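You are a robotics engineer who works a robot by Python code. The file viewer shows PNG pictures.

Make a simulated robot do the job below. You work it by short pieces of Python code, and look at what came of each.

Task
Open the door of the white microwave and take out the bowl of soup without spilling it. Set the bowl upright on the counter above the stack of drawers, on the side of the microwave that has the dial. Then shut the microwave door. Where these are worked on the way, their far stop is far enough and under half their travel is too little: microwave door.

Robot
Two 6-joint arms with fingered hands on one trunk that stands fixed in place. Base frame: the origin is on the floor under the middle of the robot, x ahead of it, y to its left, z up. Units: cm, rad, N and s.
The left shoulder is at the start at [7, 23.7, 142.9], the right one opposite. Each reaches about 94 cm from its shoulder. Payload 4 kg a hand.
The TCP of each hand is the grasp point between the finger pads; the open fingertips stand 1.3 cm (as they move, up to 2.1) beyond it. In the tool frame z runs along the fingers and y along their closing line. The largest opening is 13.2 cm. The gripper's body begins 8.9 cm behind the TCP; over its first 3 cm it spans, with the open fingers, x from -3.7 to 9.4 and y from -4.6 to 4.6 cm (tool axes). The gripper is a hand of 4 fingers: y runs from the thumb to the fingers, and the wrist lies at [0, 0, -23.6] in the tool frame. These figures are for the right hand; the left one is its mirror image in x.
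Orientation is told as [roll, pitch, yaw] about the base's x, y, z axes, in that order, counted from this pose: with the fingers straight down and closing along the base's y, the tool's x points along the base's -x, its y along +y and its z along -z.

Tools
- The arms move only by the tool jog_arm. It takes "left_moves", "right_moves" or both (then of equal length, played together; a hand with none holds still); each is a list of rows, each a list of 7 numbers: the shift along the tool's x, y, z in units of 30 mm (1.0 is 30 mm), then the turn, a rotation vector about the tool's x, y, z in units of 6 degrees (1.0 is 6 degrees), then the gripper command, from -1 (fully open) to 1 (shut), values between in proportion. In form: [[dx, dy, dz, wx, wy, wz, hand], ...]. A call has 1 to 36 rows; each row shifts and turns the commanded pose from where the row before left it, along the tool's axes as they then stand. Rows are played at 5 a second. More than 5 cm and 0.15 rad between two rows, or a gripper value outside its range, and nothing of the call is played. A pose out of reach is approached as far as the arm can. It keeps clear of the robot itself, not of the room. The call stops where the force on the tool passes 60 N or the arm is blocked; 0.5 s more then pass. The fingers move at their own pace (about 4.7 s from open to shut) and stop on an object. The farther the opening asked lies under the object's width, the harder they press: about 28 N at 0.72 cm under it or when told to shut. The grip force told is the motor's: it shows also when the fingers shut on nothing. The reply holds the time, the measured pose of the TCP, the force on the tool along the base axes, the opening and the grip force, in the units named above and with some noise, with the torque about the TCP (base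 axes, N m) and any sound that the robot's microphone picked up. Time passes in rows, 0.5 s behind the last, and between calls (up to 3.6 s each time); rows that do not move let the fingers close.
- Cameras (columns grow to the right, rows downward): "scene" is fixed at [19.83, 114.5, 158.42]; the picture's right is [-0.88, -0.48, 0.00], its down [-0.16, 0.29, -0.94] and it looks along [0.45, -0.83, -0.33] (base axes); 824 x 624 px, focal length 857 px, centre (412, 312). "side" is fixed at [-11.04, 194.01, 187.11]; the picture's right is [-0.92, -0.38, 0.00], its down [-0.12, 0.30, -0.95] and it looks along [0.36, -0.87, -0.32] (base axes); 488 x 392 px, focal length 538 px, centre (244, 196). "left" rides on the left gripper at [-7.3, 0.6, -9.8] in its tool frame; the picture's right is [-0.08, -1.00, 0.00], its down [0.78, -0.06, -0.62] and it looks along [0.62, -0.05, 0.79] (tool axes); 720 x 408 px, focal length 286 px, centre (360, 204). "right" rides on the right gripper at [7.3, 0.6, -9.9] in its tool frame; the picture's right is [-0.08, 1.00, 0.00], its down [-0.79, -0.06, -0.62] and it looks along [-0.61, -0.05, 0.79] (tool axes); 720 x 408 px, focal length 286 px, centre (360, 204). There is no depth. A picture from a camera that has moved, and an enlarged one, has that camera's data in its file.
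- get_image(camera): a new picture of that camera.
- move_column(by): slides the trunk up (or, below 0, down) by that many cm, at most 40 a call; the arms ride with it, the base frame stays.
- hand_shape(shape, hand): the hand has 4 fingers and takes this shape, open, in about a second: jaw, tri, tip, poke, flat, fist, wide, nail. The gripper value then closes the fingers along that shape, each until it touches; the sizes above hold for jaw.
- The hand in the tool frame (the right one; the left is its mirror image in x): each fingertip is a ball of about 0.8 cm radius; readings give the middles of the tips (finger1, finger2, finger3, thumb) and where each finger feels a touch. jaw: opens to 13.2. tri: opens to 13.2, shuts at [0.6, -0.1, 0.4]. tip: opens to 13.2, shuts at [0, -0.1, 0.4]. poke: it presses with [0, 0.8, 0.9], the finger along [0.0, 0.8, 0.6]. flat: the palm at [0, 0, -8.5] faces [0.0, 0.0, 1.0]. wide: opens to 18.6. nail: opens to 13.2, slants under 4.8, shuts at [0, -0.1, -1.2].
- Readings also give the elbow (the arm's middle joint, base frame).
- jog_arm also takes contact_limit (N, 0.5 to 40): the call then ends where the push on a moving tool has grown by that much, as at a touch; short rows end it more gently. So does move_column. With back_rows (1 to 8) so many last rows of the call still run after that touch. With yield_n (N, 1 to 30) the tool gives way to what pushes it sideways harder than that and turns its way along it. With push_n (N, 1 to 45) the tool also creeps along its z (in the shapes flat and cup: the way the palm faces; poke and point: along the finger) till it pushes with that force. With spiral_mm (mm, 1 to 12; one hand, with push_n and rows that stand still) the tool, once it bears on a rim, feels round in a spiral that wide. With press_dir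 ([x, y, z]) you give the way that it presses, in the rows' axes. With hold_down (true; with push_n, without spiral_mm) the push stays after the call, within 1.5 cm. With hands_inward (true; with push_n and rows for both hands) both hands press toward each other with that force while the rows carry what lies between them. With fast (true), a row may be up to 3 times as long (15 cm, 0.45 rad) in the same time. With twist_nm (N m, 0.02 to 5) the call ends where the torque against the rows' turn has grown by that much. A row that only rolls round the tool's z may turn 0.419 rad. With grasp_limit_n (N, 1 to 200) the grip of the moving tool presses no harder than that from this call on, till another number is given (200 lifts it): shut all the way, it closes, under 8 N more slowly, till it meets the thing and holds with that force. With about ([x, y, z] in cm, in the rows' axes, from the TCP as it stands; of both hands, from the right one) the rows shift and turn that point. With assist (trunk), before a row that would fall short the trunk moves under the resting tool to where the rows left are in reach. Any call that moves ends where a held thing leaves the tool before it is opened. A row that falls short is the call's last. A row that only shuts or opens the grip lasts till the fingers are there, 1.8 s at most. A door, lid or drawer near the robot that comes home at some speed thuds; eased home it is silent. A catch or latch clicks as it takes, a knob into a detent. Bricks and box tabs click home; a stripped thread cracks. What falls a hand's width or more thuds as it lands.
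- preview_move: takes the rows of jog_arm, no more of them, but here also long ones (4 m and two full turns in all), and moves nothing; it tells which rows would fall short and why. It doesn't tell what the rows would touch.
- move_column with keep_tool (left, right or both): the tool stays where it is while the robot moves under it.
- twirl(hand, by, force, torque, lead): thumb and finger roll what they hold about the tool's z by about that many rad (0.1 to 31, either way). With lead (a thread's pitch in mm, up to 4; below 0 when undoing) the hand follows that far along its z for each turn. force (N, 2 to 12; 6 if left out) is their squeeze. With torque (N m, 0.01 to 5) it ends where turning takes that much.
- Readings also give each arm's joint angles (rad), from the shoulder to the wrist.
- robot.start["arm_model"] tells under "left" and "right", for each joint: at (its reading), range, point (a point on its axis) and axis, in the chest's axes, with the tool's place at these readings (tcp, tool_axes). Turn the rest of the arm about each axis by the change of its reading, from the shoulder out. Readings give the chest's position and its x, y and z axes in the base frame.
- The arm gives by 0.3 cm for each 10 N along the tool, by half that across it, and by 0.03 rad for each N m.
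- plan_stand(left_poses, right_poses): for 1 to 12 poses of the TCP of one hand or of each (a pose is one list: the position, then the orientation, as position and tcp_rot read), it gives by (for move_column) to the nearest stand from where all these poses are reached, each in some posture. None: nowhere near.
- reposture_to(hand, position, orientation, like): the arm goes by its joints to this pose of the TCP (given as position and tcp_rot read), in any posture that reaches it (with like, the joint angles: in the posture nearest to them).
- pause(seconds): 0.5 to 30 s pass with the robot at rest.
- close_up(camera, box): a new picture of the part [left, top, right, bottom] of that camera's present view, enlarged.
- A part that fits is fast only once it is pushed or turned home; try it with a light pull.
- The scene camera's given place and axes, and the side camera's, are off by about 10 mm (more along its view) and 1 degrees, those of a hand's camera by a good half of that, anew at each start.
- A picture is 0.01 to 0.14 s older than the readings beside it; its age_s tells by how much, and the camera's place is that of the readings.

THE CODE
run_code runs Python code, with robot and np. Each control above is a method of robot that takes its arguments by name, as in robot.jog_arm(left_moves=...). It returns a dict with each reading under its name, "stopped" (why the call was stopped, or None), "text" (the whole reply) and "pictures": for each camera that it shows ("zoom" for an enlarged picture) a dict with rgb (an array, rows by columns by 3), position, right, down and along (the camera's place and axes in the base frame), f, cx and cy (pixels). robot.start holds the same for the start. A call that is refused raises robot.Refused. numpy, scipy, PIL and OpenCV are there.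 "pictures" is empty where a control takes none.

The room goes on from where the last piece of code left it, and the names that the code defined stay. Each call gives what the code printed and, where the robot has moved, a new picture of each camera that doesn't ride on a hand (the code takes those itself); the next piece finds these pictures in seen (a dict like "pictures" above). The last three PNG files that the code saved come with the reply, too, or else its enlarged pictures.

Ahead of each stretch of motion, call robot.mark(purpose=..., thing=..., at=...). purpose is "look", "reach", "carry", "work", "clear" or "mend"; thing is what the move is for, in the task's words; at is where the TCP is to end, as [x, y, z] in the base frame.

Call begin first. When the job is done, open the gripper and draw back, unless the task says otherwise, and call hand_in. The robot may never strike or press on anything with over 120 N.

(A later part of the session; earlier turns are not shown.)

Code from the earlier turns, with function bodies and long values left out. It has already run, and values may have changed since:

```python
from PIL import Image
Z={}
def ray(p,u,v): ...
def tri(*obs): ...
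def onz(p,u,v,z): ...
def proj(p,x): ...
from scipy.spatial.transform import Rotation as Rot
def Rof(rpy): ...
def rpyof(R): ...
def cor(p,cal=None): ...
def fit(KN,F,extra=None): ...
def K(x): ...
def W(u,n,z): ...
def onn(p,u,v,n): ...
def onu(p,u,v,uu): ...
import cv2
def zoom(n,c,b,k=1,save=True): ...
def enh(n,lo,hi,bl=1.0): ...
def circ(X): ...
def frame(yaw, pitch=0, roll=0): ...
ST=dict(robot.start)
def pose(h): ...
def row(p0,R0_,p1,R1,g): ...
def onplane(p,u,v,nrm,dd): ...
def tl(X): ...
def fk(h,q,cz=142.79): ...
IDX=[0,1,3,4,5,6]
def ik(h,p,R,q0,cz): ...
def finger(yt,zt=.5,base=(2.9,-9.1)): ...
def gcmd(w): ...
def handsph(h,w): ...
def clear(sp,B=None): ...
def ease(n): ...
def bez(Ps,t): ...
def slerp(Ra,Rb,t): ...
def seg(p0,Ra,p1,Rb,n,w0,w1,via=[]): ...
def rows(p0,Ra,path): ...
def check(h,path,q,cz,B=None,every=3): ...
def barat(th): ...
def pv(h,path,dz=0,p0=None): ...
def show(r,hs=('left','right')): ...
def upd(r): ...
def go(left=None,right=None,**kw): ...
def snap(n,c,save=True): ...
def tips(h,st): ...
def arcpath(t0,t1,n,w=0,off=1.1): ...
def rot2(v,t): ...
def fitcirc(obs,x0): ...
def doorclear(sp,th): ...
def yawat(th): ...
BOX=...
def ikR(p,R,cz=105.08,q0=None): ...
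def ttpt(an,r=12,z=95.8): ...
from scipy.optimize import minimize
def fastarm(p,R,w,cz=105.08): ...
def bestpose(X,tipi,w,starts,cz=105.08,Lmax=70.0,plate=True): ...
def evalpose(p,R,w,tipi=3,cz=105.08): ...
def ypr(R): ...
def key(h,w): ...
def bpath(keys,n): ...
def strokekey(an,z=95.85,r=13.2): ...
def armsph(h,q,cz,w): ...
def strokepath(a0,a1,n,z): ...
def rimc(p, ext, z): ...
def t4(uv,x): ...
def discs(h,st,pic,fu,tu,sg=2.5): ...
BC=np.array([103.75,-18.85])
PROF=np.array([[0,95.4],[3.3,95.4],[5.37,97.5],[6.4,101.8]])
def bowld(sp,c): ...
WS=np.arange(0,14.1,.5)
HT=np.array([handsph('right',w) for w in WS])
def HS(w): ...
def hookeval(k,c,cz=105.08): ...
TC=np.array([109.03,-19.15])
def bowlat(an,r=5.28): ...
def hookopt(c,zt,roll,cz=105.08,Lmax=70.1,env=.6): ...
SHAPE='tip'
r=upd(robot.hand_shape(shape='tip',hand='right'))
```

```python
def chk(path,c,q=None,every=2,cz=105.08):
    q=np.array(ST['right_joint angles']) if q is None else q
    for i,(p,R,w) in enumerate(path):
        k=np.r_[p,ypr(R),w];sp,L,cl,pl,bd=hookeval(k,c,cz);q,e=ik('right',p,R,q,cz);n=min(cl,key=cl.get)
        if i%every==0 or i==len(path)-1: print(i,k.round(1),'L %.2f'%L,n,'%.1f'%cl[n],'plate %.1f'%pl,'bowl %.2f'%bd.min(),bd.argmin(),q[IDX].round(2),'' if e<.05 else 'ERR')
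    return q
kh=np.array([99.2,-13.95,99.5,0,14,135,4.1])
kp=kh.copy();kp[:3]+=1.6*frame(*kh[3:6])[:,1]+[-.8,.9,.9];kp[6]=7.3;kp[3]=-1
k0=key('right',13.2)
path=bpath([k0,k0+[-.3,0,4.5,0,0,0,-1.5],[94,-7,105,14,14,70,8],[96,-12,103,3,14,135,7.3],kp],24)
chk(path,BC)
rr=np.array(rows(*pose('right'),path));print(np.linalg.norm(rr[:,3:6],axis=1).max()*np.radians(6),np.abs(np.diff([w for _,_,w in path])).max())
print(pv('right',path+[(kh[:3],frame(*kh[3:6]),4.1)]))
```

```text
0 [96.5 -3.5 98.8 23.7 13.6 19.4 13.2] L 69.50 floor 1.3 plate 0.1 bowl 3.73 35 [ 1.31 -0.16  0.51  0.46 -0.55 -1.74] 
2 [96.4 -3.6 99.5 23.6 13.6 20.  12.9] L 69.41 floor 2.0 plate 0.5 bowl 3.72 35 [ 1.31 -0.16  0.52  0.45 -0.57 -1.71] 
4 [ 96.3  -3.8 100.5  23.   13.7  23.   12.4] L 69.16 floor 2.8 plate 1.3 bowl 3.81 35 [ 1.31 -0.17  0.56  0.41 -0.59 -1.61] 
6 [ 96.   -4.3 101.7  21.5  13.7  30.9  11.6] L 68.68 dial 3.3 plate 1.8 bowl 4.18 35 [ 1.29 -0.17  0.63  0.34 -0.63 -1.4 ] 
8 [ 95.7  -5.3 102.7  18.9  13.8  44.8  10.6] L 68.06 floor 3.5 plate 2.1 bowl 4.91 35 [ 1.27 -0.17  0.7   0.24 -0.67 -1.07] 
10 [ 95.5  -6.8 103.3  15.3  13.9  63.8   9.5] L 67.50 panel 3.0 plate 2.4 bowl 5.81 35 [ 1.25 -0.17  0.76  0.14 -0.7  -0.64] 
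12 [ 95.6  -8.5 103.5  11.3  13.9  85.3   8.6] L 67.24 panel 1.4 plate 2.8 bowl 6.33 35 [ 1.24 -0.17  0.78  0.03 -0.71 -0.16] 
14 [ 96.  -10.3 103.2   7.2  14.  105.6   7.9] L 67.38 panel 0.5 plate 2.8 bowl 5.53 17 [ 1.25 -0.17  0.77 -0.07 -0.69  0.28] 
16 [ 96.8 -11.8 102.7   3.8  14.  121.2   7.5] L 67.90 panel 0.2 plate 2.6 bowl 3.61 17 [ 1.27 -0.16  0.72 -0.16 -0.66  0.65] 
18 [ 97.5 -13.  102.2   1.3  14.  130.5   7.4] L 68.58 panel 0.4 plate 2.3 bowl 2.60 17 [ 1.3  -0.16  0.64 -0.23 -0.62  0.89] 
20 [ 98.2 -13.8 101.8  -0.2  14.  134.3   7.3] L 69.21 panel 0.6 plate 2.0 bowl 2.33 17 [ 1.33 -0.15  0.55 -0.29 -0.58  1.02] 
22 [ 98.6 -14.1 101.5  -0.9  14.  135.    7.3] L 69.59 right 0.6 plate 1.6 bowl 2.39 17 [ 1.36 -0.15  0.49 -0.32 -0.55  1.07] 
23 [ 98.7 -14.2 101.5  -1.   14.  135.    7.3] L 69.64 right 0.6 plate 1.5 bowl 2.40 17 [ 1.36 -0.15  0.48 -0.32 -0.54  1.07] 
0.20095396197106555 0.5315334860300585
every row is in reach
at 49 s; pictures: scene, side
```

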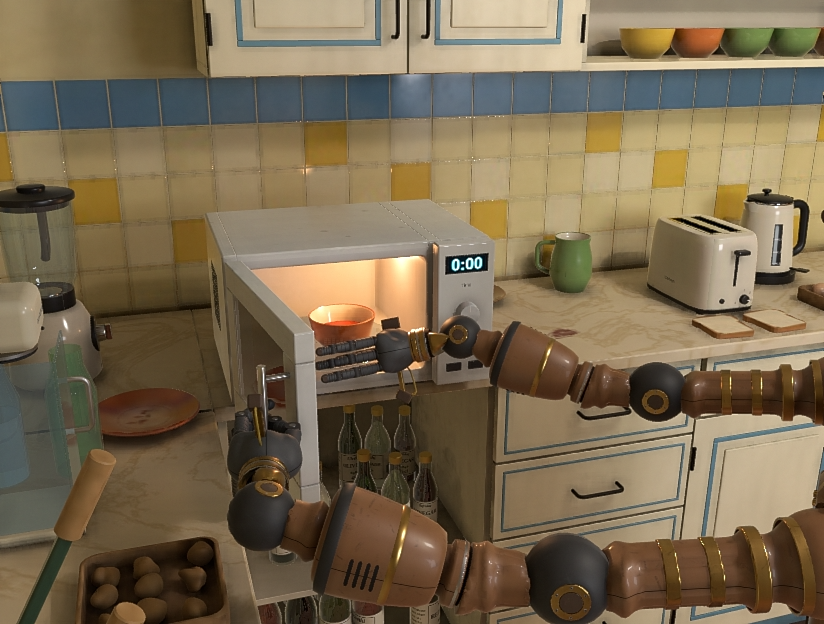

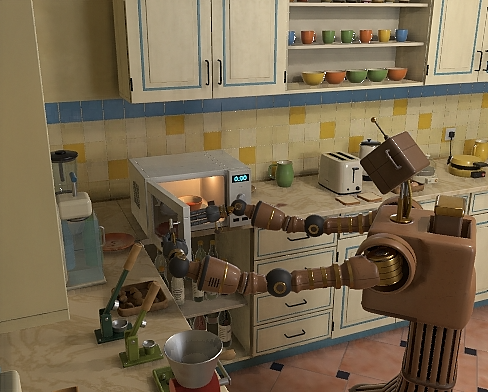

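```python
def timed(fun,v=2.5,wm=.135,ramp=3,vw=.6):
    ts=np.linspace(0,1,300);ks=[fun(t) for t in ts];Rs=[frame(*k[3:6]) for k in ks]
    ds=[max(np.linalg.norm(b_[:3]-a_[:3])/v,np.linalg.norm(Rot.from_matrix(Ra.T@Rb).as_rotvec())/wm,abs(b_[6]-a_[6])/vw,1e-9) for a_,b_,Ra,Rb in zip(ks,ks[1:],Rs,Rs[1:])]
    s=np.r_[0,np.cumsum(ds)];n=int(np.ceil(s[-1]))+ramp
    sp=np.array([min(1,(i+1)/(ramp+1),(n-i)/(ramp+1)) for i in range(n)]);c=np.cumsum(sp)/sp.sum()*s[-1]
    return [(k[:3],frame(*k[3:6]),float(k[6])) for k in [fun(t) for t in np.interp(c,s,ts)]]
def tb(keys,**kw): return timed(lambda t:bez(keys,t),**kw)
kp[3]=-2.5;kp[0]-=.1
path=tb([k0,k0+[-.3,0,4.5,0,0,0,-1.5],[95,-7,104,10,14,70,8],[96,-11.5,102.5,-2,14,135,7.3],kp],v=1.5)
chk(path,BC,every=3);t=pv('right',path);print(len(path),t)
assert t.startswith('every')
r=go(right=path);ST9=dict(ST)
print(tips('right',ST))
snap('r9','right');zoom('w9','scene',[290,275,450,385],2)
```

```text
0 [96.5 -3.5 99.1 23.6 13.6 19.6 13.1] L 69.47 floor 1.6 plate 0.3 bowl 3.72 35 [ 1.31 -0.16  0.51  0.46 -0.56 -1.73] 
3 [ 96.2  -4.2 101.3  21.2  13.7  29.1  11.7] L 68.86 floor 3.1 plate 1.6 bowl 4.07 35 [ 1.3  -0.17  0.6   0.33 -0.61 -1.43] 
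6 [ 95.9  -5.7 102.6  16.1  13.8  50.1  10.2] L 68.07 floor 3.1 plate 1.8 bowl 5.19 35 [ 1.27 -0.18  0.7   0.15 -0.66 -0.89] 
9 [ 95.9  -7.2 102.9  11.2  13.9  71.3   9.2] L 67.66 ceil 2.4 plate 2.1 bowl 6.10 35 [ 1.25 -0.19  0.74 -0.   -0.67 -0.39] 
12 [ 96.   -8.9 102.9   6.5  13.9  92.6   8.3] L 67.60 panel 1.7 plate 2.4 bowl 6.39 35 [ 1.25 -0.19  0.75 -0.13 -0.68  0.11] 
15 [ 96.6 -10.9 102.6   2.   14.  114.    7.7] L 67.94 panel 1.1 plate 2.3 bowl 4.09 17 [ 1.26 -0.19  0.71 -0.25 -0.67  0.6 ] 
18 [ 97.9 -13.4 101.8  -2.   14.  133.1   7.3] L 69.06 panel 0.9 plate 2.0 bowl 2.19 17 [ 1.32 -0.17  0.57 -0.36 -0.6   1.06] 
20 [ 98.6 -14.2 101.5  -2.5  14.  135.    7.3] L 69.64 panel 0.9 plate 1.6 bowl 2.30 17 [ 1.36 -0.16  0.48 -0.38 -0.55  1.13] 
21 every row is in reach
t 54.0 stopped None chest [-0.03, 0.03, 105.08]
right {'position': [98.71, -14.1, 101.37], 'tcp_rot': [1.218, 0.757, -1.86], 'force': [-0.4, 0.5, 0.5], 'ft_torque': [-0.05, -0.02, 0.01], 'grip_width': 7.23, 'gripper_force': 0.1, 'shape': 'tip', 'fingertips': [[2.32, 10.1, -1.03], [0.03, 4.48, 0.5], [-2.27, 10.08, -1.08], [0.04, -4.62, 0.46]], 'joint angles': [1.374, -0.155, 0.0, 0.466, -0.377, -0.555, 1.133], 'elbow': [42.27, -17.92, 101.4]}
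{"right joints allow a turn about the tool's z of": [1.745, -4.014], 'trunk travel left (down, up)': [-53.3, 40.7], 'chest axes': [[1.0, 0.0, -0.0008], [0.0, 1.0, 0.0003], [0.0008, -0.0003, 1.0]]}
[[ 99.683 -19.676 110.111]
 [ 99.86  -17.308 104.321]
 [ 98.681 -22.858 106.958]
 [ 98.482 -10.782  98.13 ]]
at 54 s; pictures: scene, side, r9.png, w9.png
```

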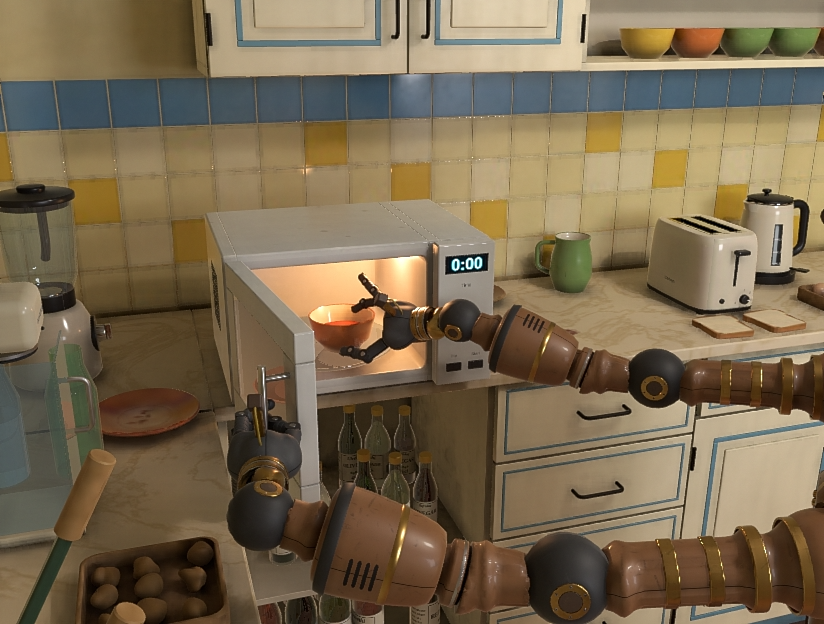

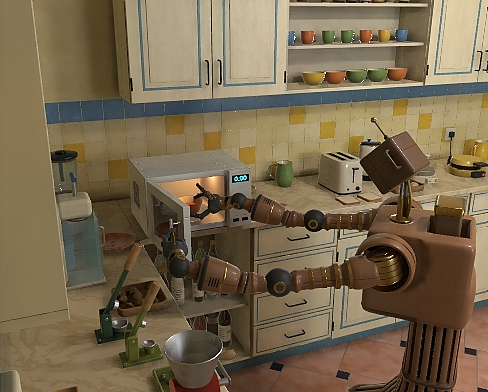

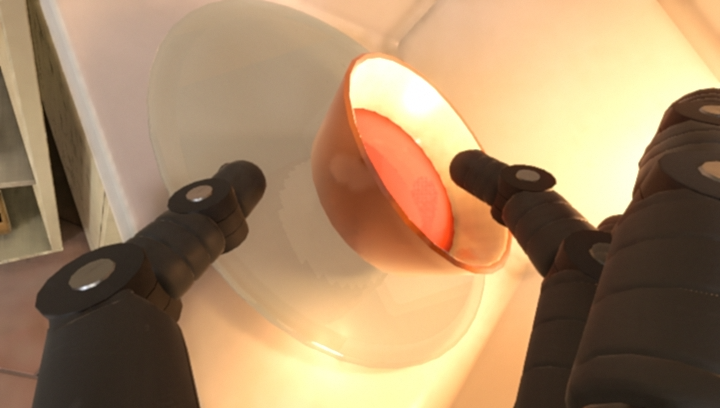

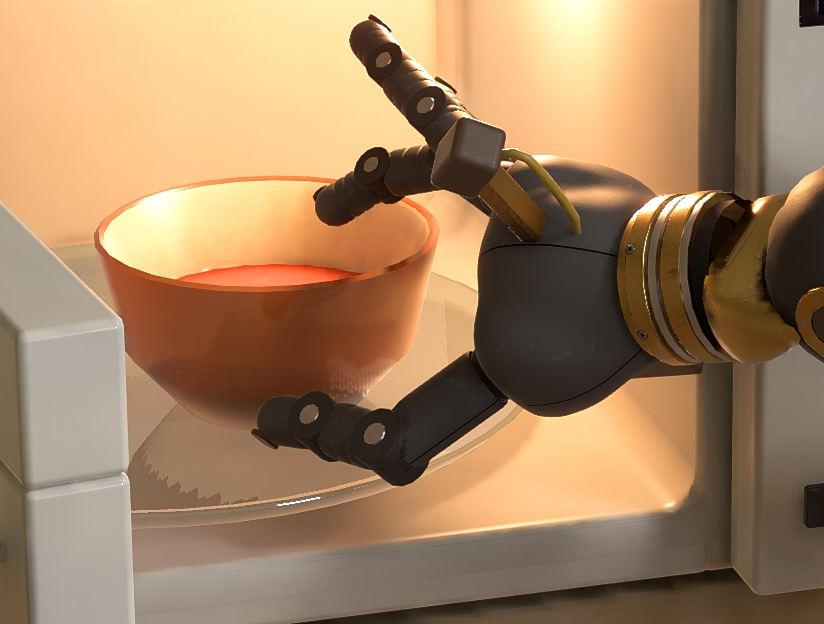

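```python
r9=cor(Z['r9']);w9=cor(Z['w9'])
print([proj(w9,t) for t in tips('right',ST)]);print([proj(r9,t) for t in tips('right',ST)])
rp=[(372,52),(348,66),(343,95),(352,135),(372,177),(400,217),(435,252),(480,273),(505,262),(430,80),(465,122)]
wp=[(94,238),(130,203),(200,181),(270,176),(430,213),(440,232),(400,269),(330,287),(250,293),(170,285),(115,266)]
x,f_=fitcirc([(r9,rp),(w9,wp)],[103.7,-19,102,6.6]);print(x,f_.round(1))
print('scene only',fitcirc([(w9,wp)],[103.7,-19,102,6.6])[0],rimc(w9,(94,440,176,293),101.95))
for z in(101.7,101.95,102.2): print(z,circ([onz(r9,*uv,z) for uv in rp]))
x2,f_=fitcirc([(r9,[(148,110),(160,50),(200,7),(300,17),(165,180),(240,297),(320,349),(400,367),(460,340),(484,290)]),(w9,[(135,516),(250,512),(350,494),(440,465),(510,420),(470,288),(60,245)])],[109,-19,95.6,14.9]);print(x2,f_.round(1))
def overlay(n,circs,pts_=[],sc=1.6):
    p=cor(Z[n]);im=cv2.resize(np.ascontiguousarray(Z[n]['rgb']),None,fx=sc,fy=sc,interpolation=cv2.INTER_CUBIC)
    for c in circs:
        for t in np.linspace(0,2*np.pi,72):
            uv=proj(p,[c[0]+c[3]*np.cos(t),c[1]+c[3]*np.sin(t),c[2]])*sc
            if np.abs(uv).max()<5000: cv2.circle(im,(int(uv[0]),int(uv[1])),1,(0,0,255),-1)
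    for X in pts_:
        uv=proj(p,X)*sc;cv2.circle(im,(int(uv[0]),int(uv[1])),int(.8*p['f']*sc/((X-p['position'])@p['along'])),(0,255,0),1)
    Image.fromarray(im).save(n+'o.png')
overlay('r9',[x,[x[0],x[1],97.4,5.53],[x[0],x[1],95.2,3.4],x2],tips('right',ST));overlay('w9',[x,[x[0],x[1],97.4,5.53],[x[0],x[1],95.2,3.4],x2],tips('right',ST),1.2)
```

```text
[array([366.456,  34.544]), array([332.466, 198.664]), array([433.206,  96.115]), array([275.321, 416.527])]
[array([691.511, 119.035]), array([470.036, 169.175]), array([617.334, 233.259]), array([245.689, 180.875])]
[103.574 -18.453 102.073   6.579] [ 2.4  0.5 -0.5 -1.1 -1.8 -2.2 -2.1 -1.5  1.5  4.3  2.5 -2.3 -2.6  0.5 -0.3 -0.8  1.8  2.8  2.3  2.5  1.8  0.7]
scene only [105.331 -21.338 100.82    6.727] [103.606 -18.642   6.587]
101.7 (array([104.73, -19.15]), np.float64(7.24), np.float64(0.1))
101.95 (array([104.21, -18.8 ]), np.float64(6.97), np.float64(0.09))
102.2 (array([103.7 , -18.46]), np.float64(6.7), np.float64(0.09))
[109.088 -18.827  95.393  15.162] [ 0.7 -0.2  2.3 -4.6 -1.2  1.5 -2.  -0.5  1.2  2.1 -2.9  1.3  1.5  1.7 -1.4 -0.8  0.6]
at 54 s; pictures: r9o.png, w9o.png
```

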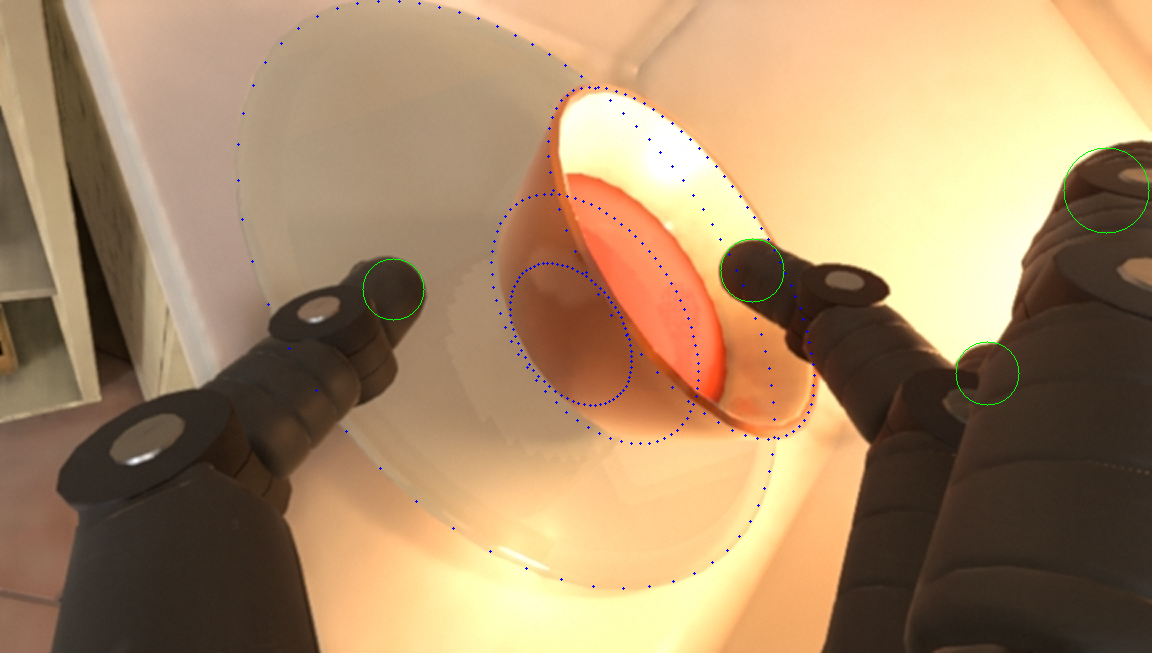

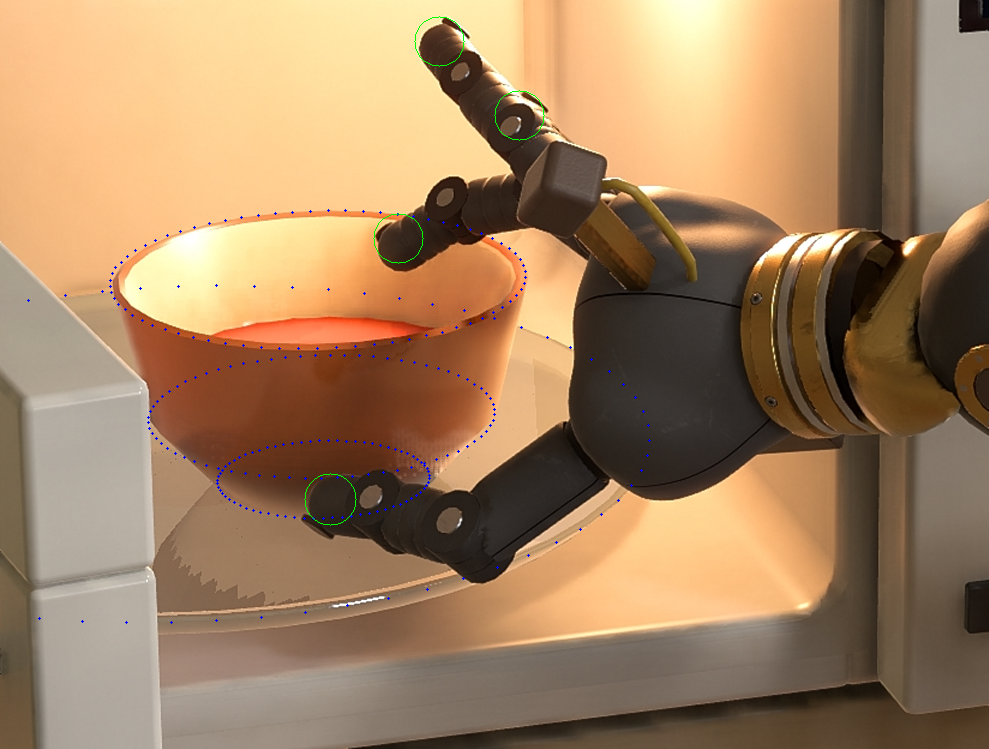

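```python
BC=np.array([103.55,-18.5]);TC=np.array([109.0,-18.9]);PROF[-1]=[6.38,101.85]
for f in range(4): HT[:,9*f+2,3]=1.5;HT[:,9*f+5,3]=1.25;HT[:,9*f+6:9*f+9,3]=.8
for zt in(101.5,101.2,101.0):
    for roll in(128,135,142):
        m,k,t=hookopt(BC,zt,roll,Lmax=70.0);sp,L,cl,pl,bd=hookeval(k,BC);print(zt,round(m,2),k.round(2),t.round(2),round(L,2),round(min(cl.values()),2),bd[12:18].round(1),bd[30:36].round(1))
```

```text
101.5 0.19 [ 99.18 -14.18  99.79  -2.5   13.01 128.     3.14] [ -3.53   2.82 101.5 ] 70.11 0.49 [1.2 0.6 0.2 0.5 0.6 0.7] [4.5 3.6 2.4 2.1 1.4 0.7]
101.5 0.24 [ 99.45 -13.82  99.75   0.56  10.91 135.     3.7 ] [ -3.24   2.81 101.5 ] 70.06 0.54 [0.7 0.3 0.2 0.7 0.9 1. ] [4.8 3.9 2.8 2.6 1.9 1.2]
101.5 0.25 [ 99.33 -13.86  99.93   1.34  12.72 142.     4.  ] [ -3.3    2.46 101.5 ] 70.05 0.55 [0.6 0.2 0.2 0.8 1.  1.1] [5.  4.2 3.1 2.9 2.1 1.4]
101.2 0.09 [ 99.45 -14.19  99.52  -1.98  11.4  128.     3.02] [ -3.3    2.86 101.2 ] 70.21 0.39 [0.7 0.2 0.1 0.6 0.7 0.8] [4.3 3.4 2.2 1.9 1.2 0.5]
101.2 0.15 [ 99.45 -13.86  99.56   0.77  12.21 135.     3.46] [ -3.21   2.86 101.2 ] 70.15 0.45 [0.5 0.1 0.1 0.7 0.8 0.9] [4.8 3.9 2.8 2.5 1.8 1.1]
101.2 0.12 [ 99.26 -14.04  99.96   1.14  14.81 142.     3.  ] [ -3.41   2.66 101.2 ] 70.18 0.42 [0.5 0.1 0.1 0.7 0.8 0.9] [4.7 3.8 2.7 2.4 1.6 0.9]
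101.0 0.03 [ 99.58 -14.25  99.42  -1.85  10.49 128.     2.71] [ -3.21   2.9  101.  ] 70.27 0.33 [0.5 0.1 0.  0.6 0.7 0.8] [4.1 3.1 2.  1.7 1.  0.3]
101.0 0.07 [ 99.28 -13.81  99.4    1.24  14.84 135.     3.46] [ -3.29   2.92 101.  ] 70.23 0.37 [0.5 0.1 0.1 0.6 0.7 0.7] [5.  4.1 3.  2.7 2.  1.3]
101.0 0.02 [ 99.19 -14.07  99.93   1.41  16.38 142.     2.5 ] [ -3.49   2.84 101.  ] 70.28 0.32 [0.4 0.  0.  0.6 0.7 0.6] [4.5 3.7 2.5 2.2 1.5 0.7]
at 54 s; pictures: none, as the robot has not moved
```

```python
kh=np.array([99.2,-13.95,99.65,-.5,13.5,132,3.4])
sp,L,cl,pl,bd=hookeval(kh,BC);print(L,min(cl.values()),pl,bd[12:18],bd[30:36],sp[17,:3]-np.r_[BC,0])
k0=key('right',7.3)
path=tb([k0,(k0+kh)/2+[.25,-.25,.35,0,0,0,-.4],kh],v=.4,vw=.55,ramp=2);path+=path[-1:]
chk(path,BC);t=pv('right',path);print(len(path),t)
assert t.startswith('every')
r=go(right=path,grasp_limit_n=10)
print(tips('right',ST),key('right',0))
snap('r10','right');zoom('w10','scene',[290,275,450,385],2)
```

```text
70.0800966763258 0.4595977287467874 0.15542420930476908 [0.878 0.343 0.101 0.552 0.667 0.732] [4.809 3.916 2.782 2.511 1.798 1.076] [ -3.445   2.869 101.34 ]
0 [ 98.7 -14.1 101.3  -2.3  14.5 135.1   7.1] L 69.86 right 0.9 plate 1.2 bowl 2.28 14 [ 1.39 -0.15  0.44 -0.38 -0.54  1.14] 
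2 [ 98.9 -14.2 101.1  -2.   14.3 134.5   6.3] L 69.96 right 0.8 plate 1.0 bowl 1.95 14 [ 1.39 -0.15  0.41 -0.38 -0.52  1.13] 
4 [ 99.1 -14.2 100.8  -1.5  14.1 133.8   5.3] L 70.04 right 0.6 plate 0.9 bowl 1.46 14 [ 1.4  -0.15  0.39 -0.37 -0.49  1.11] 
6 [ 99.2 -14.1 100.3  -1.   13.8 132.9   4.4] L 70.09 right 0.5 plate 0.6 bowl 0.84 14 [ 1.4  -0.15  0.38 -0.36 -0.47  1.09] 
8 [ 99.2 -14.   99.8  -0.6  13.6 132.2   3.6] L 70.09 right 0.5 plate 0.2 bowl 0.23 14 [ 1.39 -0.14  0.38 -0.36 -0.46  1.07] 
10 [ 99.2 -14.   99.6  -0.5  13.5 132.    3.4] L 70.08 right 0.5 plate 0.2 bowl 0.10 14 [ 1.38 -0.14  0.38 -0.35 -0.45  1.06] 
11 every row is in reach
t 56.7 stopped None chest [-0.03, 0.03, 105.07]
right {'position': [99.16, -13.85, 99.42], 'tcp_rot': [1.254, 0.711, -1.788], 'force': [-0.6, 0.1, 0.1], 'ft_torque': [0.0, 0.0, 0.0], 'grip_width': 3.52, 'gripper_force': 0.1, 'shape': 'tip', 'fingertips': [[2.38, 10.15, -1.08], [0.0, 2.48, 0.49], [-2.23, 10.17, -1.1], [0.01, -2.62, 0.34]], 'joint angles': [1.37, -0.145, 0.0, 0.414, -0.339, -0.475, 1.047], 'elbow': [42.56, -18.38, 101.01]}
{"right joints allow a turn about the tool's z of": [1.92, -4.014], 'trunk travel left (down, up)': [-53.3, 40.7], 'chest axes': [[1.0, 0.0, -0.0008], [0.0, 1.0, 0.0003], [0.0008, -0.0003, 1.0]]}
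[[100.23  -18.91  108.536]
 [100.059 -15.521 101.09 ]
 [ 99.462 -22.334 105.547]
 [ 99.045 -12.082  97.46 ]] [ 99.16  -13.85   99.42   -0.369  13.653 132.188   0.   ]
at 57 s; pictures: scene, side, r10.png, w10.png
```

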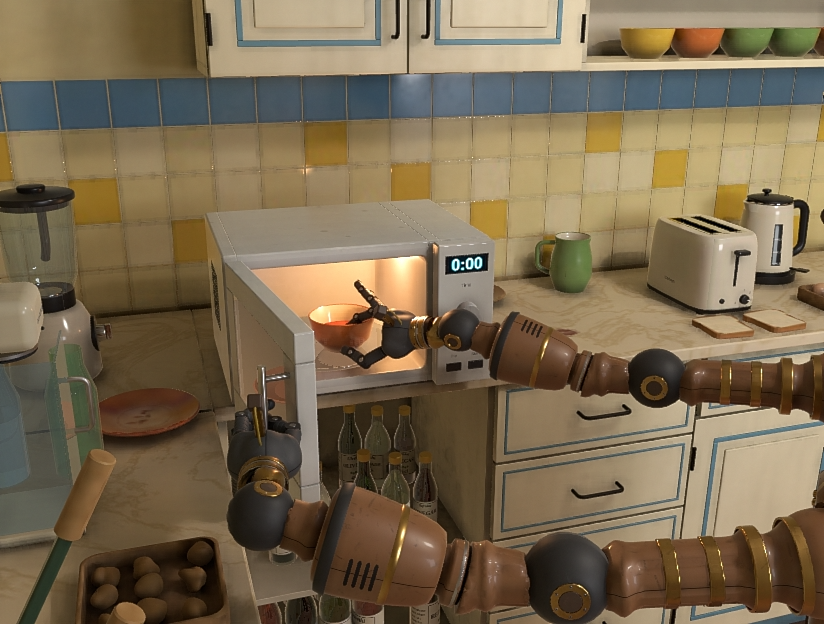

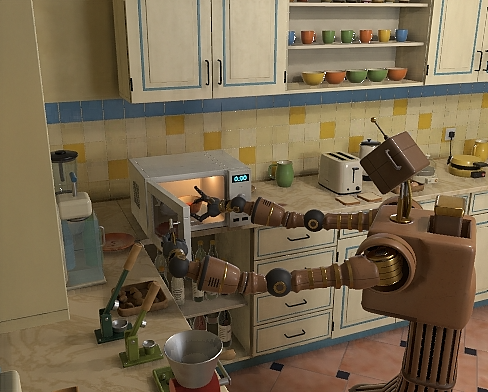

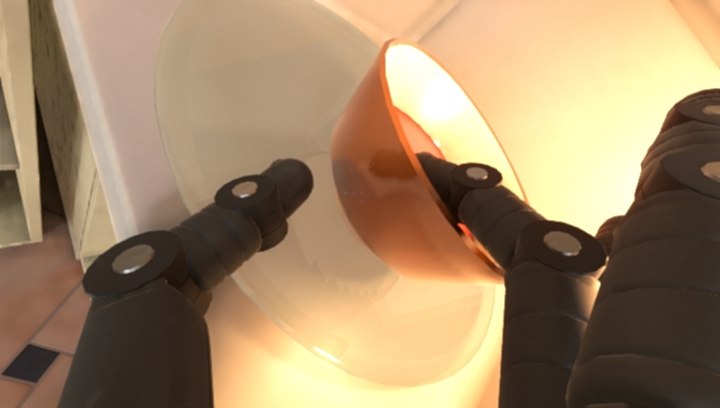

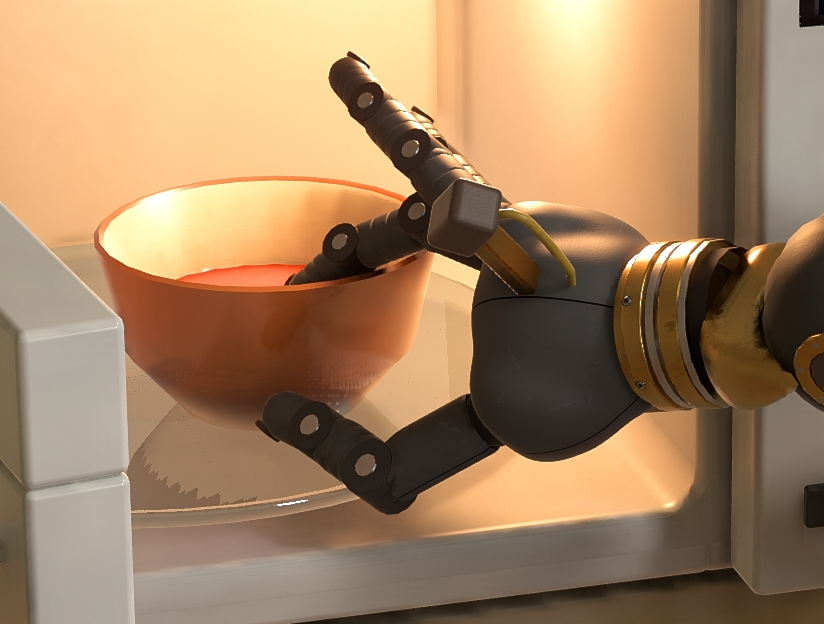

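```python
T0=np.array([100.06,-15.55,101.15]);dv=np.array([np.cos(np.radians(153)),np.sin(np.radians(153)),0])
def pullkey(s):
    o=[np.interp(s,[0,1.8,5.5],[-.4,0,3]),np.interp(s,[0,.8,1.8,3,5.5],[13.6,18.5,23.5,27,28]),132];w=float(np.interp(s,[0,1,1.8],[3.4,2.6,2.2]))
    return np.r_[T0+s*dv-[0,0,.15*min(s,1)]-frame(*o)@HS(w)[17,:3],o,w]
c=BC.copy()
for s in np.arange(0,5.6,.4):
    k=pullkey(s)
    while hookeval(k,c)[4][9:18].min()<-.1: c=c+.02*dv[:2]
    sp,L,cl,pl,bd=hookeval(k,c);n=min(cl,key=cl.get);print(round(s,1),k.round(1),c.round(1),'L %.2f'%L,n,'%.1f pl %.1f'%(cl[n],pl),bd[13:18].round(2),bd[35].round(2))
```

```text
0.0 [ 99.1 -13.9  99.5  -0.4  13.6 132.    3.4] [103.6 -18.5] L 70.04 right 0.5 pl -0.0 [ 0.15 -0.07  0.43  0.55  0.61] 1.21
0.4 [ 98.8 -13.8  99.6  -0.3  16.  132.    3.1] [103.3 -18.4] L 69.92 right 0.6 pl 0.2 [ 0.21 -0.1   0.35  0.43  0.46] 1.17
0.8 [ 98.4 -13.7  99.7  -0.2  18.5 132.    2.8] [103.1 -18.2] L 69.86 right 0.7 pl 0.5 [ 0.27 -0.1   0.31  0.36  0.35] 1.09
1.2 [ 98.  -13.6  99.7  -0.1  20.5 132.    2.5] [102.8 -18.1] L 69.80 panel 0.5 pl 0.8 [ 0.33 -0.1   0.27  0.28  0.25] 1.03
1.6 [ 97.6 -13.5  99.9  -0.   22.5 132.    2.3] [102.5 -18. ] L 69.78 panel 0.4 pl 1.1 [ 0.41 -0.09  0.22  0.21  0.15] 1.01
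2.0 [ 97.2 -13.4  99.9   0.2  24.1 132.    2.2] [102.2 -17.8] L 69.72 panel 0.3 pl 1.4 [ 0.46 -0.1   0.17  0.14  0.06] 1.06
2.4 [ 96.9 -13.2  99.9   0.5  25.2 132.    2.2] [101.9 -17.7] L 69.57 panel 0.1 pl 1.7 [ 0.5  -0.09  0.14  0.09  0.  ] 1.14
2.8 [ 96.5 -13.  100.    0.8  26.4 132.    2.2] [101.6 -17.5] L 69.44 panel 0.0 pl 2.0 [ 0.54 -0.09  0.12  0.05 -0.06] 1.23
3.2 [ 96.1 -12.8 100.    1.1  27.1 132.    2.2] [101.3 -17.4] L 69.22 panel -0.1 pl 2.1 [ 0.56 -0.09  0.1   0.02 -0.1 ] 1.29
3.6 [ 95.7 -12.7 100.    1.5  27.2 132.    2.2] [101.  -17.2] L 68.91 panel -0.0 pl 2.2 [ 0.57 -0.08  0.11  0.02 -0.1 ] 1.3
4.0 [ 95.4 -12.5 100.    1.8  27.4 132.    2.2] [100.6 -17. ] L 68.60 panel 0.1 pl 2.3 [ 0.57 -0.07  0.12  0.03 -0.1 ] 1.3
4.4 [ 95.  -12.3 100.    2.1  27.6 132.    2.2] [100.3 -16.8] L 68.28 panel 0.2 pl 2.4 [ 0.58 -0.06  0.12  0.03 -0.1 ] 1.31
4.8 [ 94.6 -12.1 100.    2.4  27.7 132.    2.2] [ 99.9 -16.6] L 67.97 panel 0.4 pl 2.7 [ 0.59 -0.05  0.13  0.04 -0.1 ] 1.32
5.2 [ 94.3 -12.  100.    2.8  27.9 132.    2.2] [ 99.5 -16.5] L 67.66 panel 0.4 pl 2.9 [ 0.6  -0.04  0.14  0.04 -0.1 ] 1.33
at 57 s; pictures: none, as the robot has not moved
```

```python
def pullkey(s):
    o=[np.interp(s,[0,1.8,3.2,5.5],[-.4,-3.5,-4.5,-2.5]),np.interp(s,[0,.8,1.8,3,5.5],[13.6,18.5,23.5,27,28]),132];w=float(np.interp(s,[0,1,1.4],[3.4,2.4,2.0]))
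    return np.r_[T0+s*dv-[0,0,.1*min(s,1)]-frame(*o)@HS(w)[17,:3],o,w]
def kp_(k): return (k[:3],frame(*k[3:6]),float(k[6]))
for s in np.arange(0,5.6,.7):
    sp,L,cl,pl,bd=hookeval(pullkey(s),BC);print(round(s,1),round(L,2),round(min(cl.values()),2))
path=[kp_(pullkey(s)) for s in np.linspace(0,1.4,8)[1:]];path+=path[-1:]*2
t=pv('right',path);print(t);assert t.startswith('every')
robot.mark(purpose='work',thing='bowl of soup',at=[float(v) for v in pullkey(5.2)[:3]])
r=go(right=path)
print(tips('right',ST),key('right',0))
snap('r11','right');zoom('w11','scene',[290,275,450,385],2)
```

```text
0.0 70.04 0.51
0.7 70.0 0.96
1.4 70.08 0.83
2.1 70.08 0.86
2.8 69.95 1.02
3.5 69.55 1.23
4.2 68.98 1.43
4.9 68.41 1.51
every row is in reach
t 58.7 stopped None chest [-0.03, 0.03, 105.07]
right {'position': [97.9, -13.8, 100.14], 'tcp_rot': [1.089, 0.669, -1.929], 'force': [0.6, 0.2, 0.4], 'mean force': [-0.13, -0.74, -0.09], 'ft_torque': [0.02, -0.01, 0.06], 'grip_width': 2.01, 'gripper_force': 0.0, 'shape': 'tip', 'fingertips': [[2.35, 10.19, -1.17], [0.01, 1.91, 0.51], [-2.34, 10.23, -1.17], [-0.04, -2.0, 0.35]], 'joint angles': [1.415, -0.161, 0.0, 0.424, -0.325, -0.67, 1.038], 'elbow': [42.65, -17.61, 102.47]}
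{"right joints allow a turn about the tool's z of": [1.92, -4.014], 'trunk travel left (down, up)': [-53.3, 40.7], 'chest axes': [[1.0, 0.0, -0.0008], [0.0, 1.0, 0.0003], [0.0008, -0.0003, 1.0]]}
[[ 99.916 -18.925 109.106]
 [ 98.838 -15.107 101.289]
 [ 98.636 -22.398 106.225]
 [ 97.732 -12.49   98.598]] [ 97.9   -13.8   100.14   -2.556  21.315 131.739   0.   ]
at 59 s; pictures: scene, side, r11.png, w11.png
```

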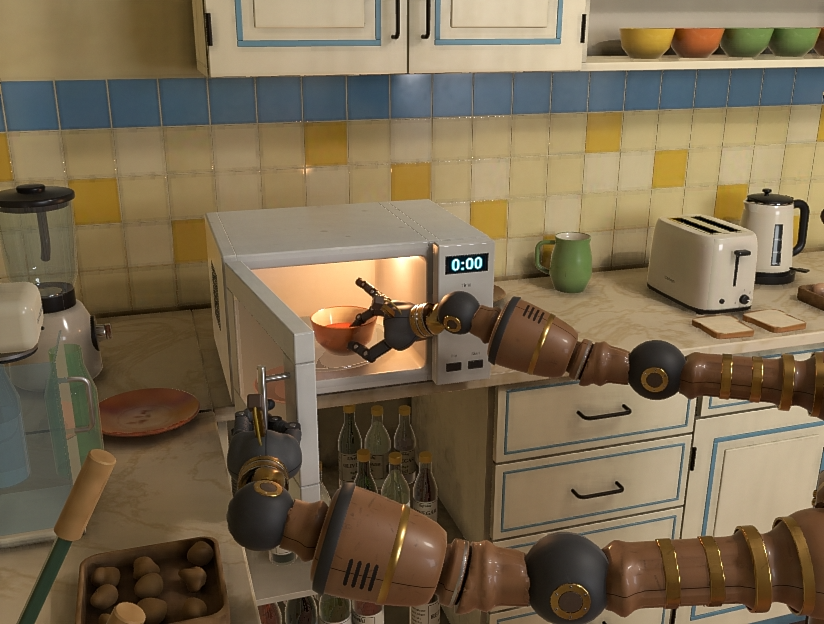

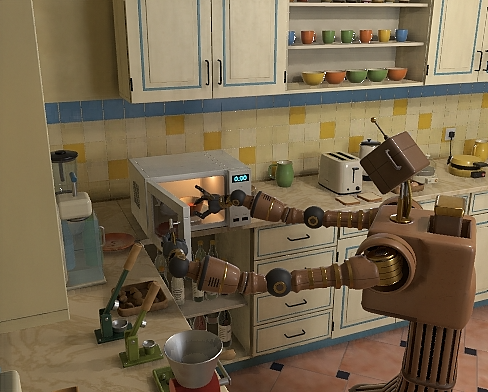

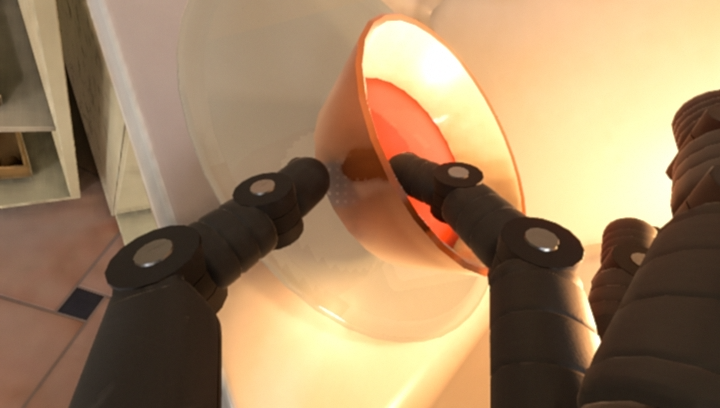

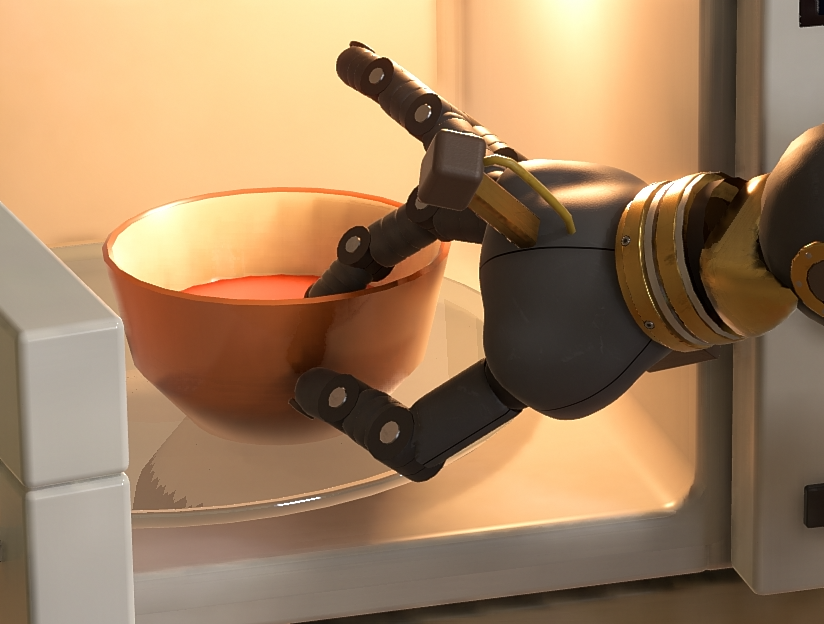

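```python
c1=rimc(cor(Z['w11']),(103,451,187,305),102.05);print(c1,tips('right',ST)[1,:2]-c1[:2])
overlay('r11',[[c1[0],c1[1],102.05,6.58],[c1[0],c1[1],97.4,5.53],[*TC,95.3,13.8]],tips('right',ST))
overlay('w11',[[c1[0],c1[1],102.05,6.58],[c1[0],c1[1],95.2,3.4],[*TC,95.3,13.8]],tips('right',ST),1.2)
# wide grasp clearances
def finger_w(y):
    z=min(.5,np.interp(y,[7.4,10.2],[.5,-1.3]));L=np.hypot(y-2.9,z+9.1)
    if L>10.7: z=-9.1+np.sqrt(10.7**2-(y-2.9)**2)
    return finger(y,z)
def HSwide(w):
    H=HT[26].copy();fp=finger_w(w/2+.85);j=0
    for x,sg in[(-2.3,1),(0,1),(2.3,1),(0,-1)]:
        for i in range(3):
            for t in(.33,.66,1):
                q=fp[i]*(1-t)+fp[i+1]*t;H[j,:3]=[x,sg*q[0],q[1]];j+=1
    return H
HStip=HS
HS=HSwide
for an,rr in[(165,10),(160,10),(155,10),(150,10),(157,9.3)]:
    c=bowlat(an,rr)
    for yaw in(-12,-8,-4):
        R=frame(yaw,7,180);p=np.r_[c,99.5]-.7*R[:,2];sp,L,cl,pl,bd=hookeval(np.r_[p,yaw,7,180,15],c);n=min(cl,key=cl.get)
        print(an,rr,c.round(1),yaw,'L %.2f'%L,n,'%.1f'%cl[n],'floor %.1f pl %.1f bowl %.1f'%(cl['floor'],pl,bd.min()))
HS=HStip
```

```text
[102.43  -17.47    6.563] [-3.592  2.363]
165 10 [ 99.3 -16.3] -12 L 70.02 right 1.3 floor 2.2 pl 0.8 bowl 0.5
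165 10 [ 99.3 -16.3] -8 L 69.46 panel 0.3 floor 1.9 pl 0.7 bowl 0.5
165 10 [ 99.3 -16.3] -4 L 69.05 panel -0.5 floor 1.5 pl 0.7 bowl 0.5
160 10 [ 99.6 -15.5] -12 L 70.43 right 2.1 floor 2.2 pl 0.7 bowl 0.5
160 10 [ 99.6 -15.5] -8 L 69.85 panel 1.2 floor 2.2 pl 0.7 bowl 0.5
160 10 [ 99.6 -15.5] -4 L 69.42 panel 0.3 floor 1.8 pl 0.7 bowl 0.5
155 10 [ 99.9 -14.7] -12 L 70.91 floor 2.2 floor 2.2 pl 0.7 bowl 0.5
155 10 [ 99.9 -14.7] -8 L 70.32 panel 2.1 floor 2.2 pl 0.7 bowl 0.5
155 10 [ 99.9 -14.7] -4 L 69.87 panel 1.1 floor 2.0 pl 1.1 bowl 0.5
150 10 [100.3 -13.9] -12 L 71.46 floor 2.2 floor 2.2 pl 0.7 bowl 0.5
150 10 [100.3 -13.9] -8 L 70.85 floor 2.2 floor 2.2 pl 1.0 bowl 0.5
150 10 [100.3 -13.9] -4 L 70.39 panel 2.0 floor 2.2 pl 0.9 bowl 0.5
157 9.3 [100.4 -15.3] -12 L 71.29 floor 2.2 floor 2.2 pl 0.7 bowl 0.5
157 9.3 [100.4 -15.3] -8 L 70.71 panel 1.8 floor 1.9 pl 1.0 bowl 0.5
157 9.3 [100.4 -15.3] -4 L 70.28 panel 0.8 floor 1.5 pl 0.9 bowl 0.5
at 59 s; pictures: r11o.png, w11o.png
```

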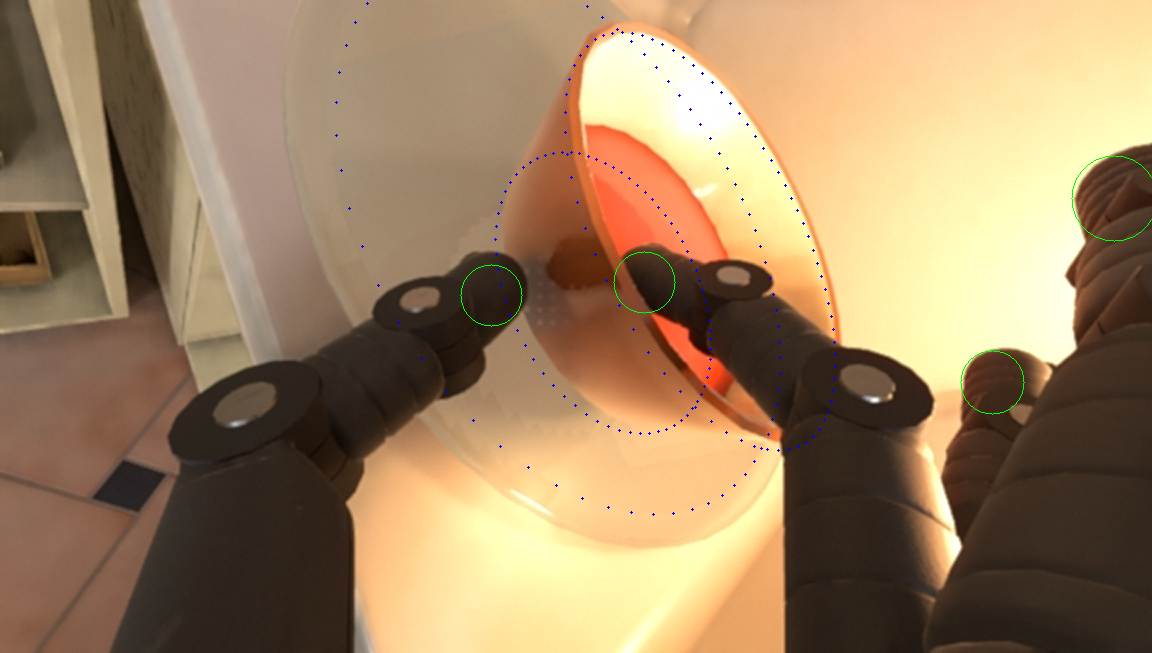

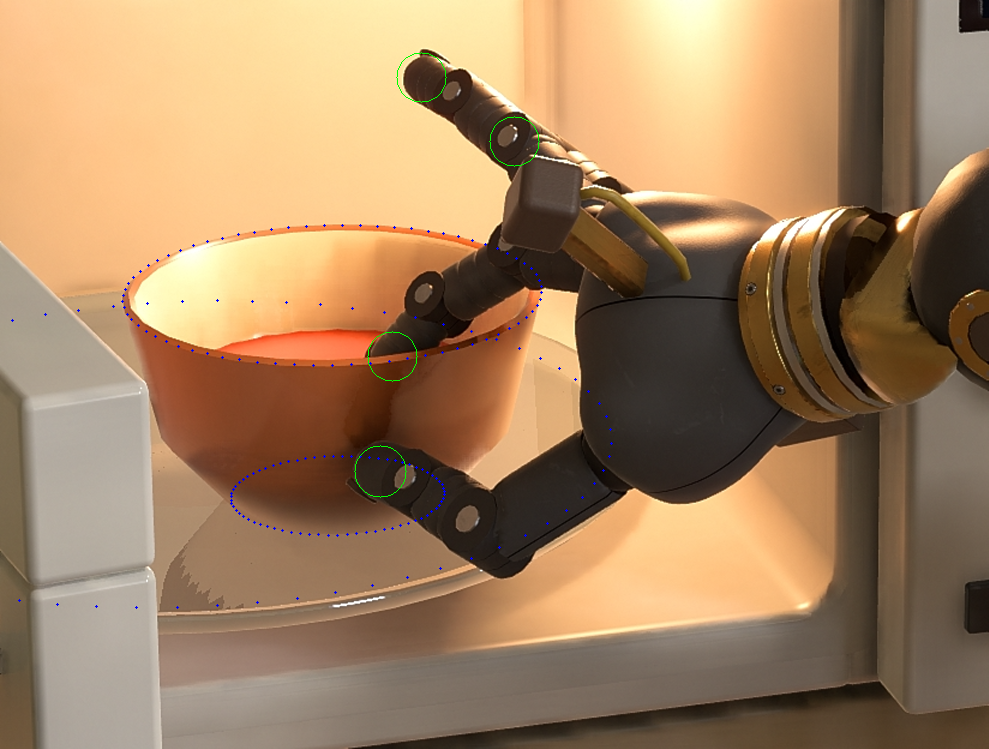

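```python
path=[kp_(pullkey(s)) for s in np.linspace(1.4,4.9,15)[1:]];path+=path[-1:]*2
t=pv('right',path);print(t);assert t.startswith('every')
r=go(right=path)
print(tips('right',ST),key('right',0))
snap('r12','right');zoom('w12','scene',[290,275,450,385],2)
```

```text
every row is in reach
t 62.0 stopped None chest [-0.02, 0.02, 105.08]
right {'position': [94.73, -12.12, 100.09], 'tcp_rot': [0.957, 0.639, -2.03], 'force': [1.9, -1.1, 0.0], 'mean force': [1.43, -0.57, -0.08], 'ft_torque': [0.0, 0.02, 0.01], 'grip_width': 2.01, 'gripper_force': 0.1, 'shape': 'tip', 'fingertips': [[2.35, 10.19, -1.17], [-0.02, 1.75, 0.53], [-2.34, 10.23, -1.17], [-0.04, -2.0, 0.35]], 'touch': [None, [0.05, 1.17, 0.1], None, None], 'joint angles': [1.335, -0.201, 0.0, 0.66, -0.311, -0.935, 1.004], 'elbow': [42.16, -16.4, 99.81]}
{"right joints allow a turn about the tool's z of": [1.92, -4.014], 'trunk travel left (down, up)': [-53.3, 40.7], 'chest axes': [[1.0, 0.0, -0.0009], [0.0, 1.0, 0.0004], [0.0009, -0.0004, 1.0]]}
[[ 97.59  -17.42  108.719]
 [ 95.717 -13.375 100.981]
 [ 95.933 -20.822 105.948]
 [ 94.425 -10.783  98.592]] [ 94.73  -12.12  100.09   -3.518  27.538 132.267   0.   ]
at 62 s; pictures: scene, side, r12.png, w12.png
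```

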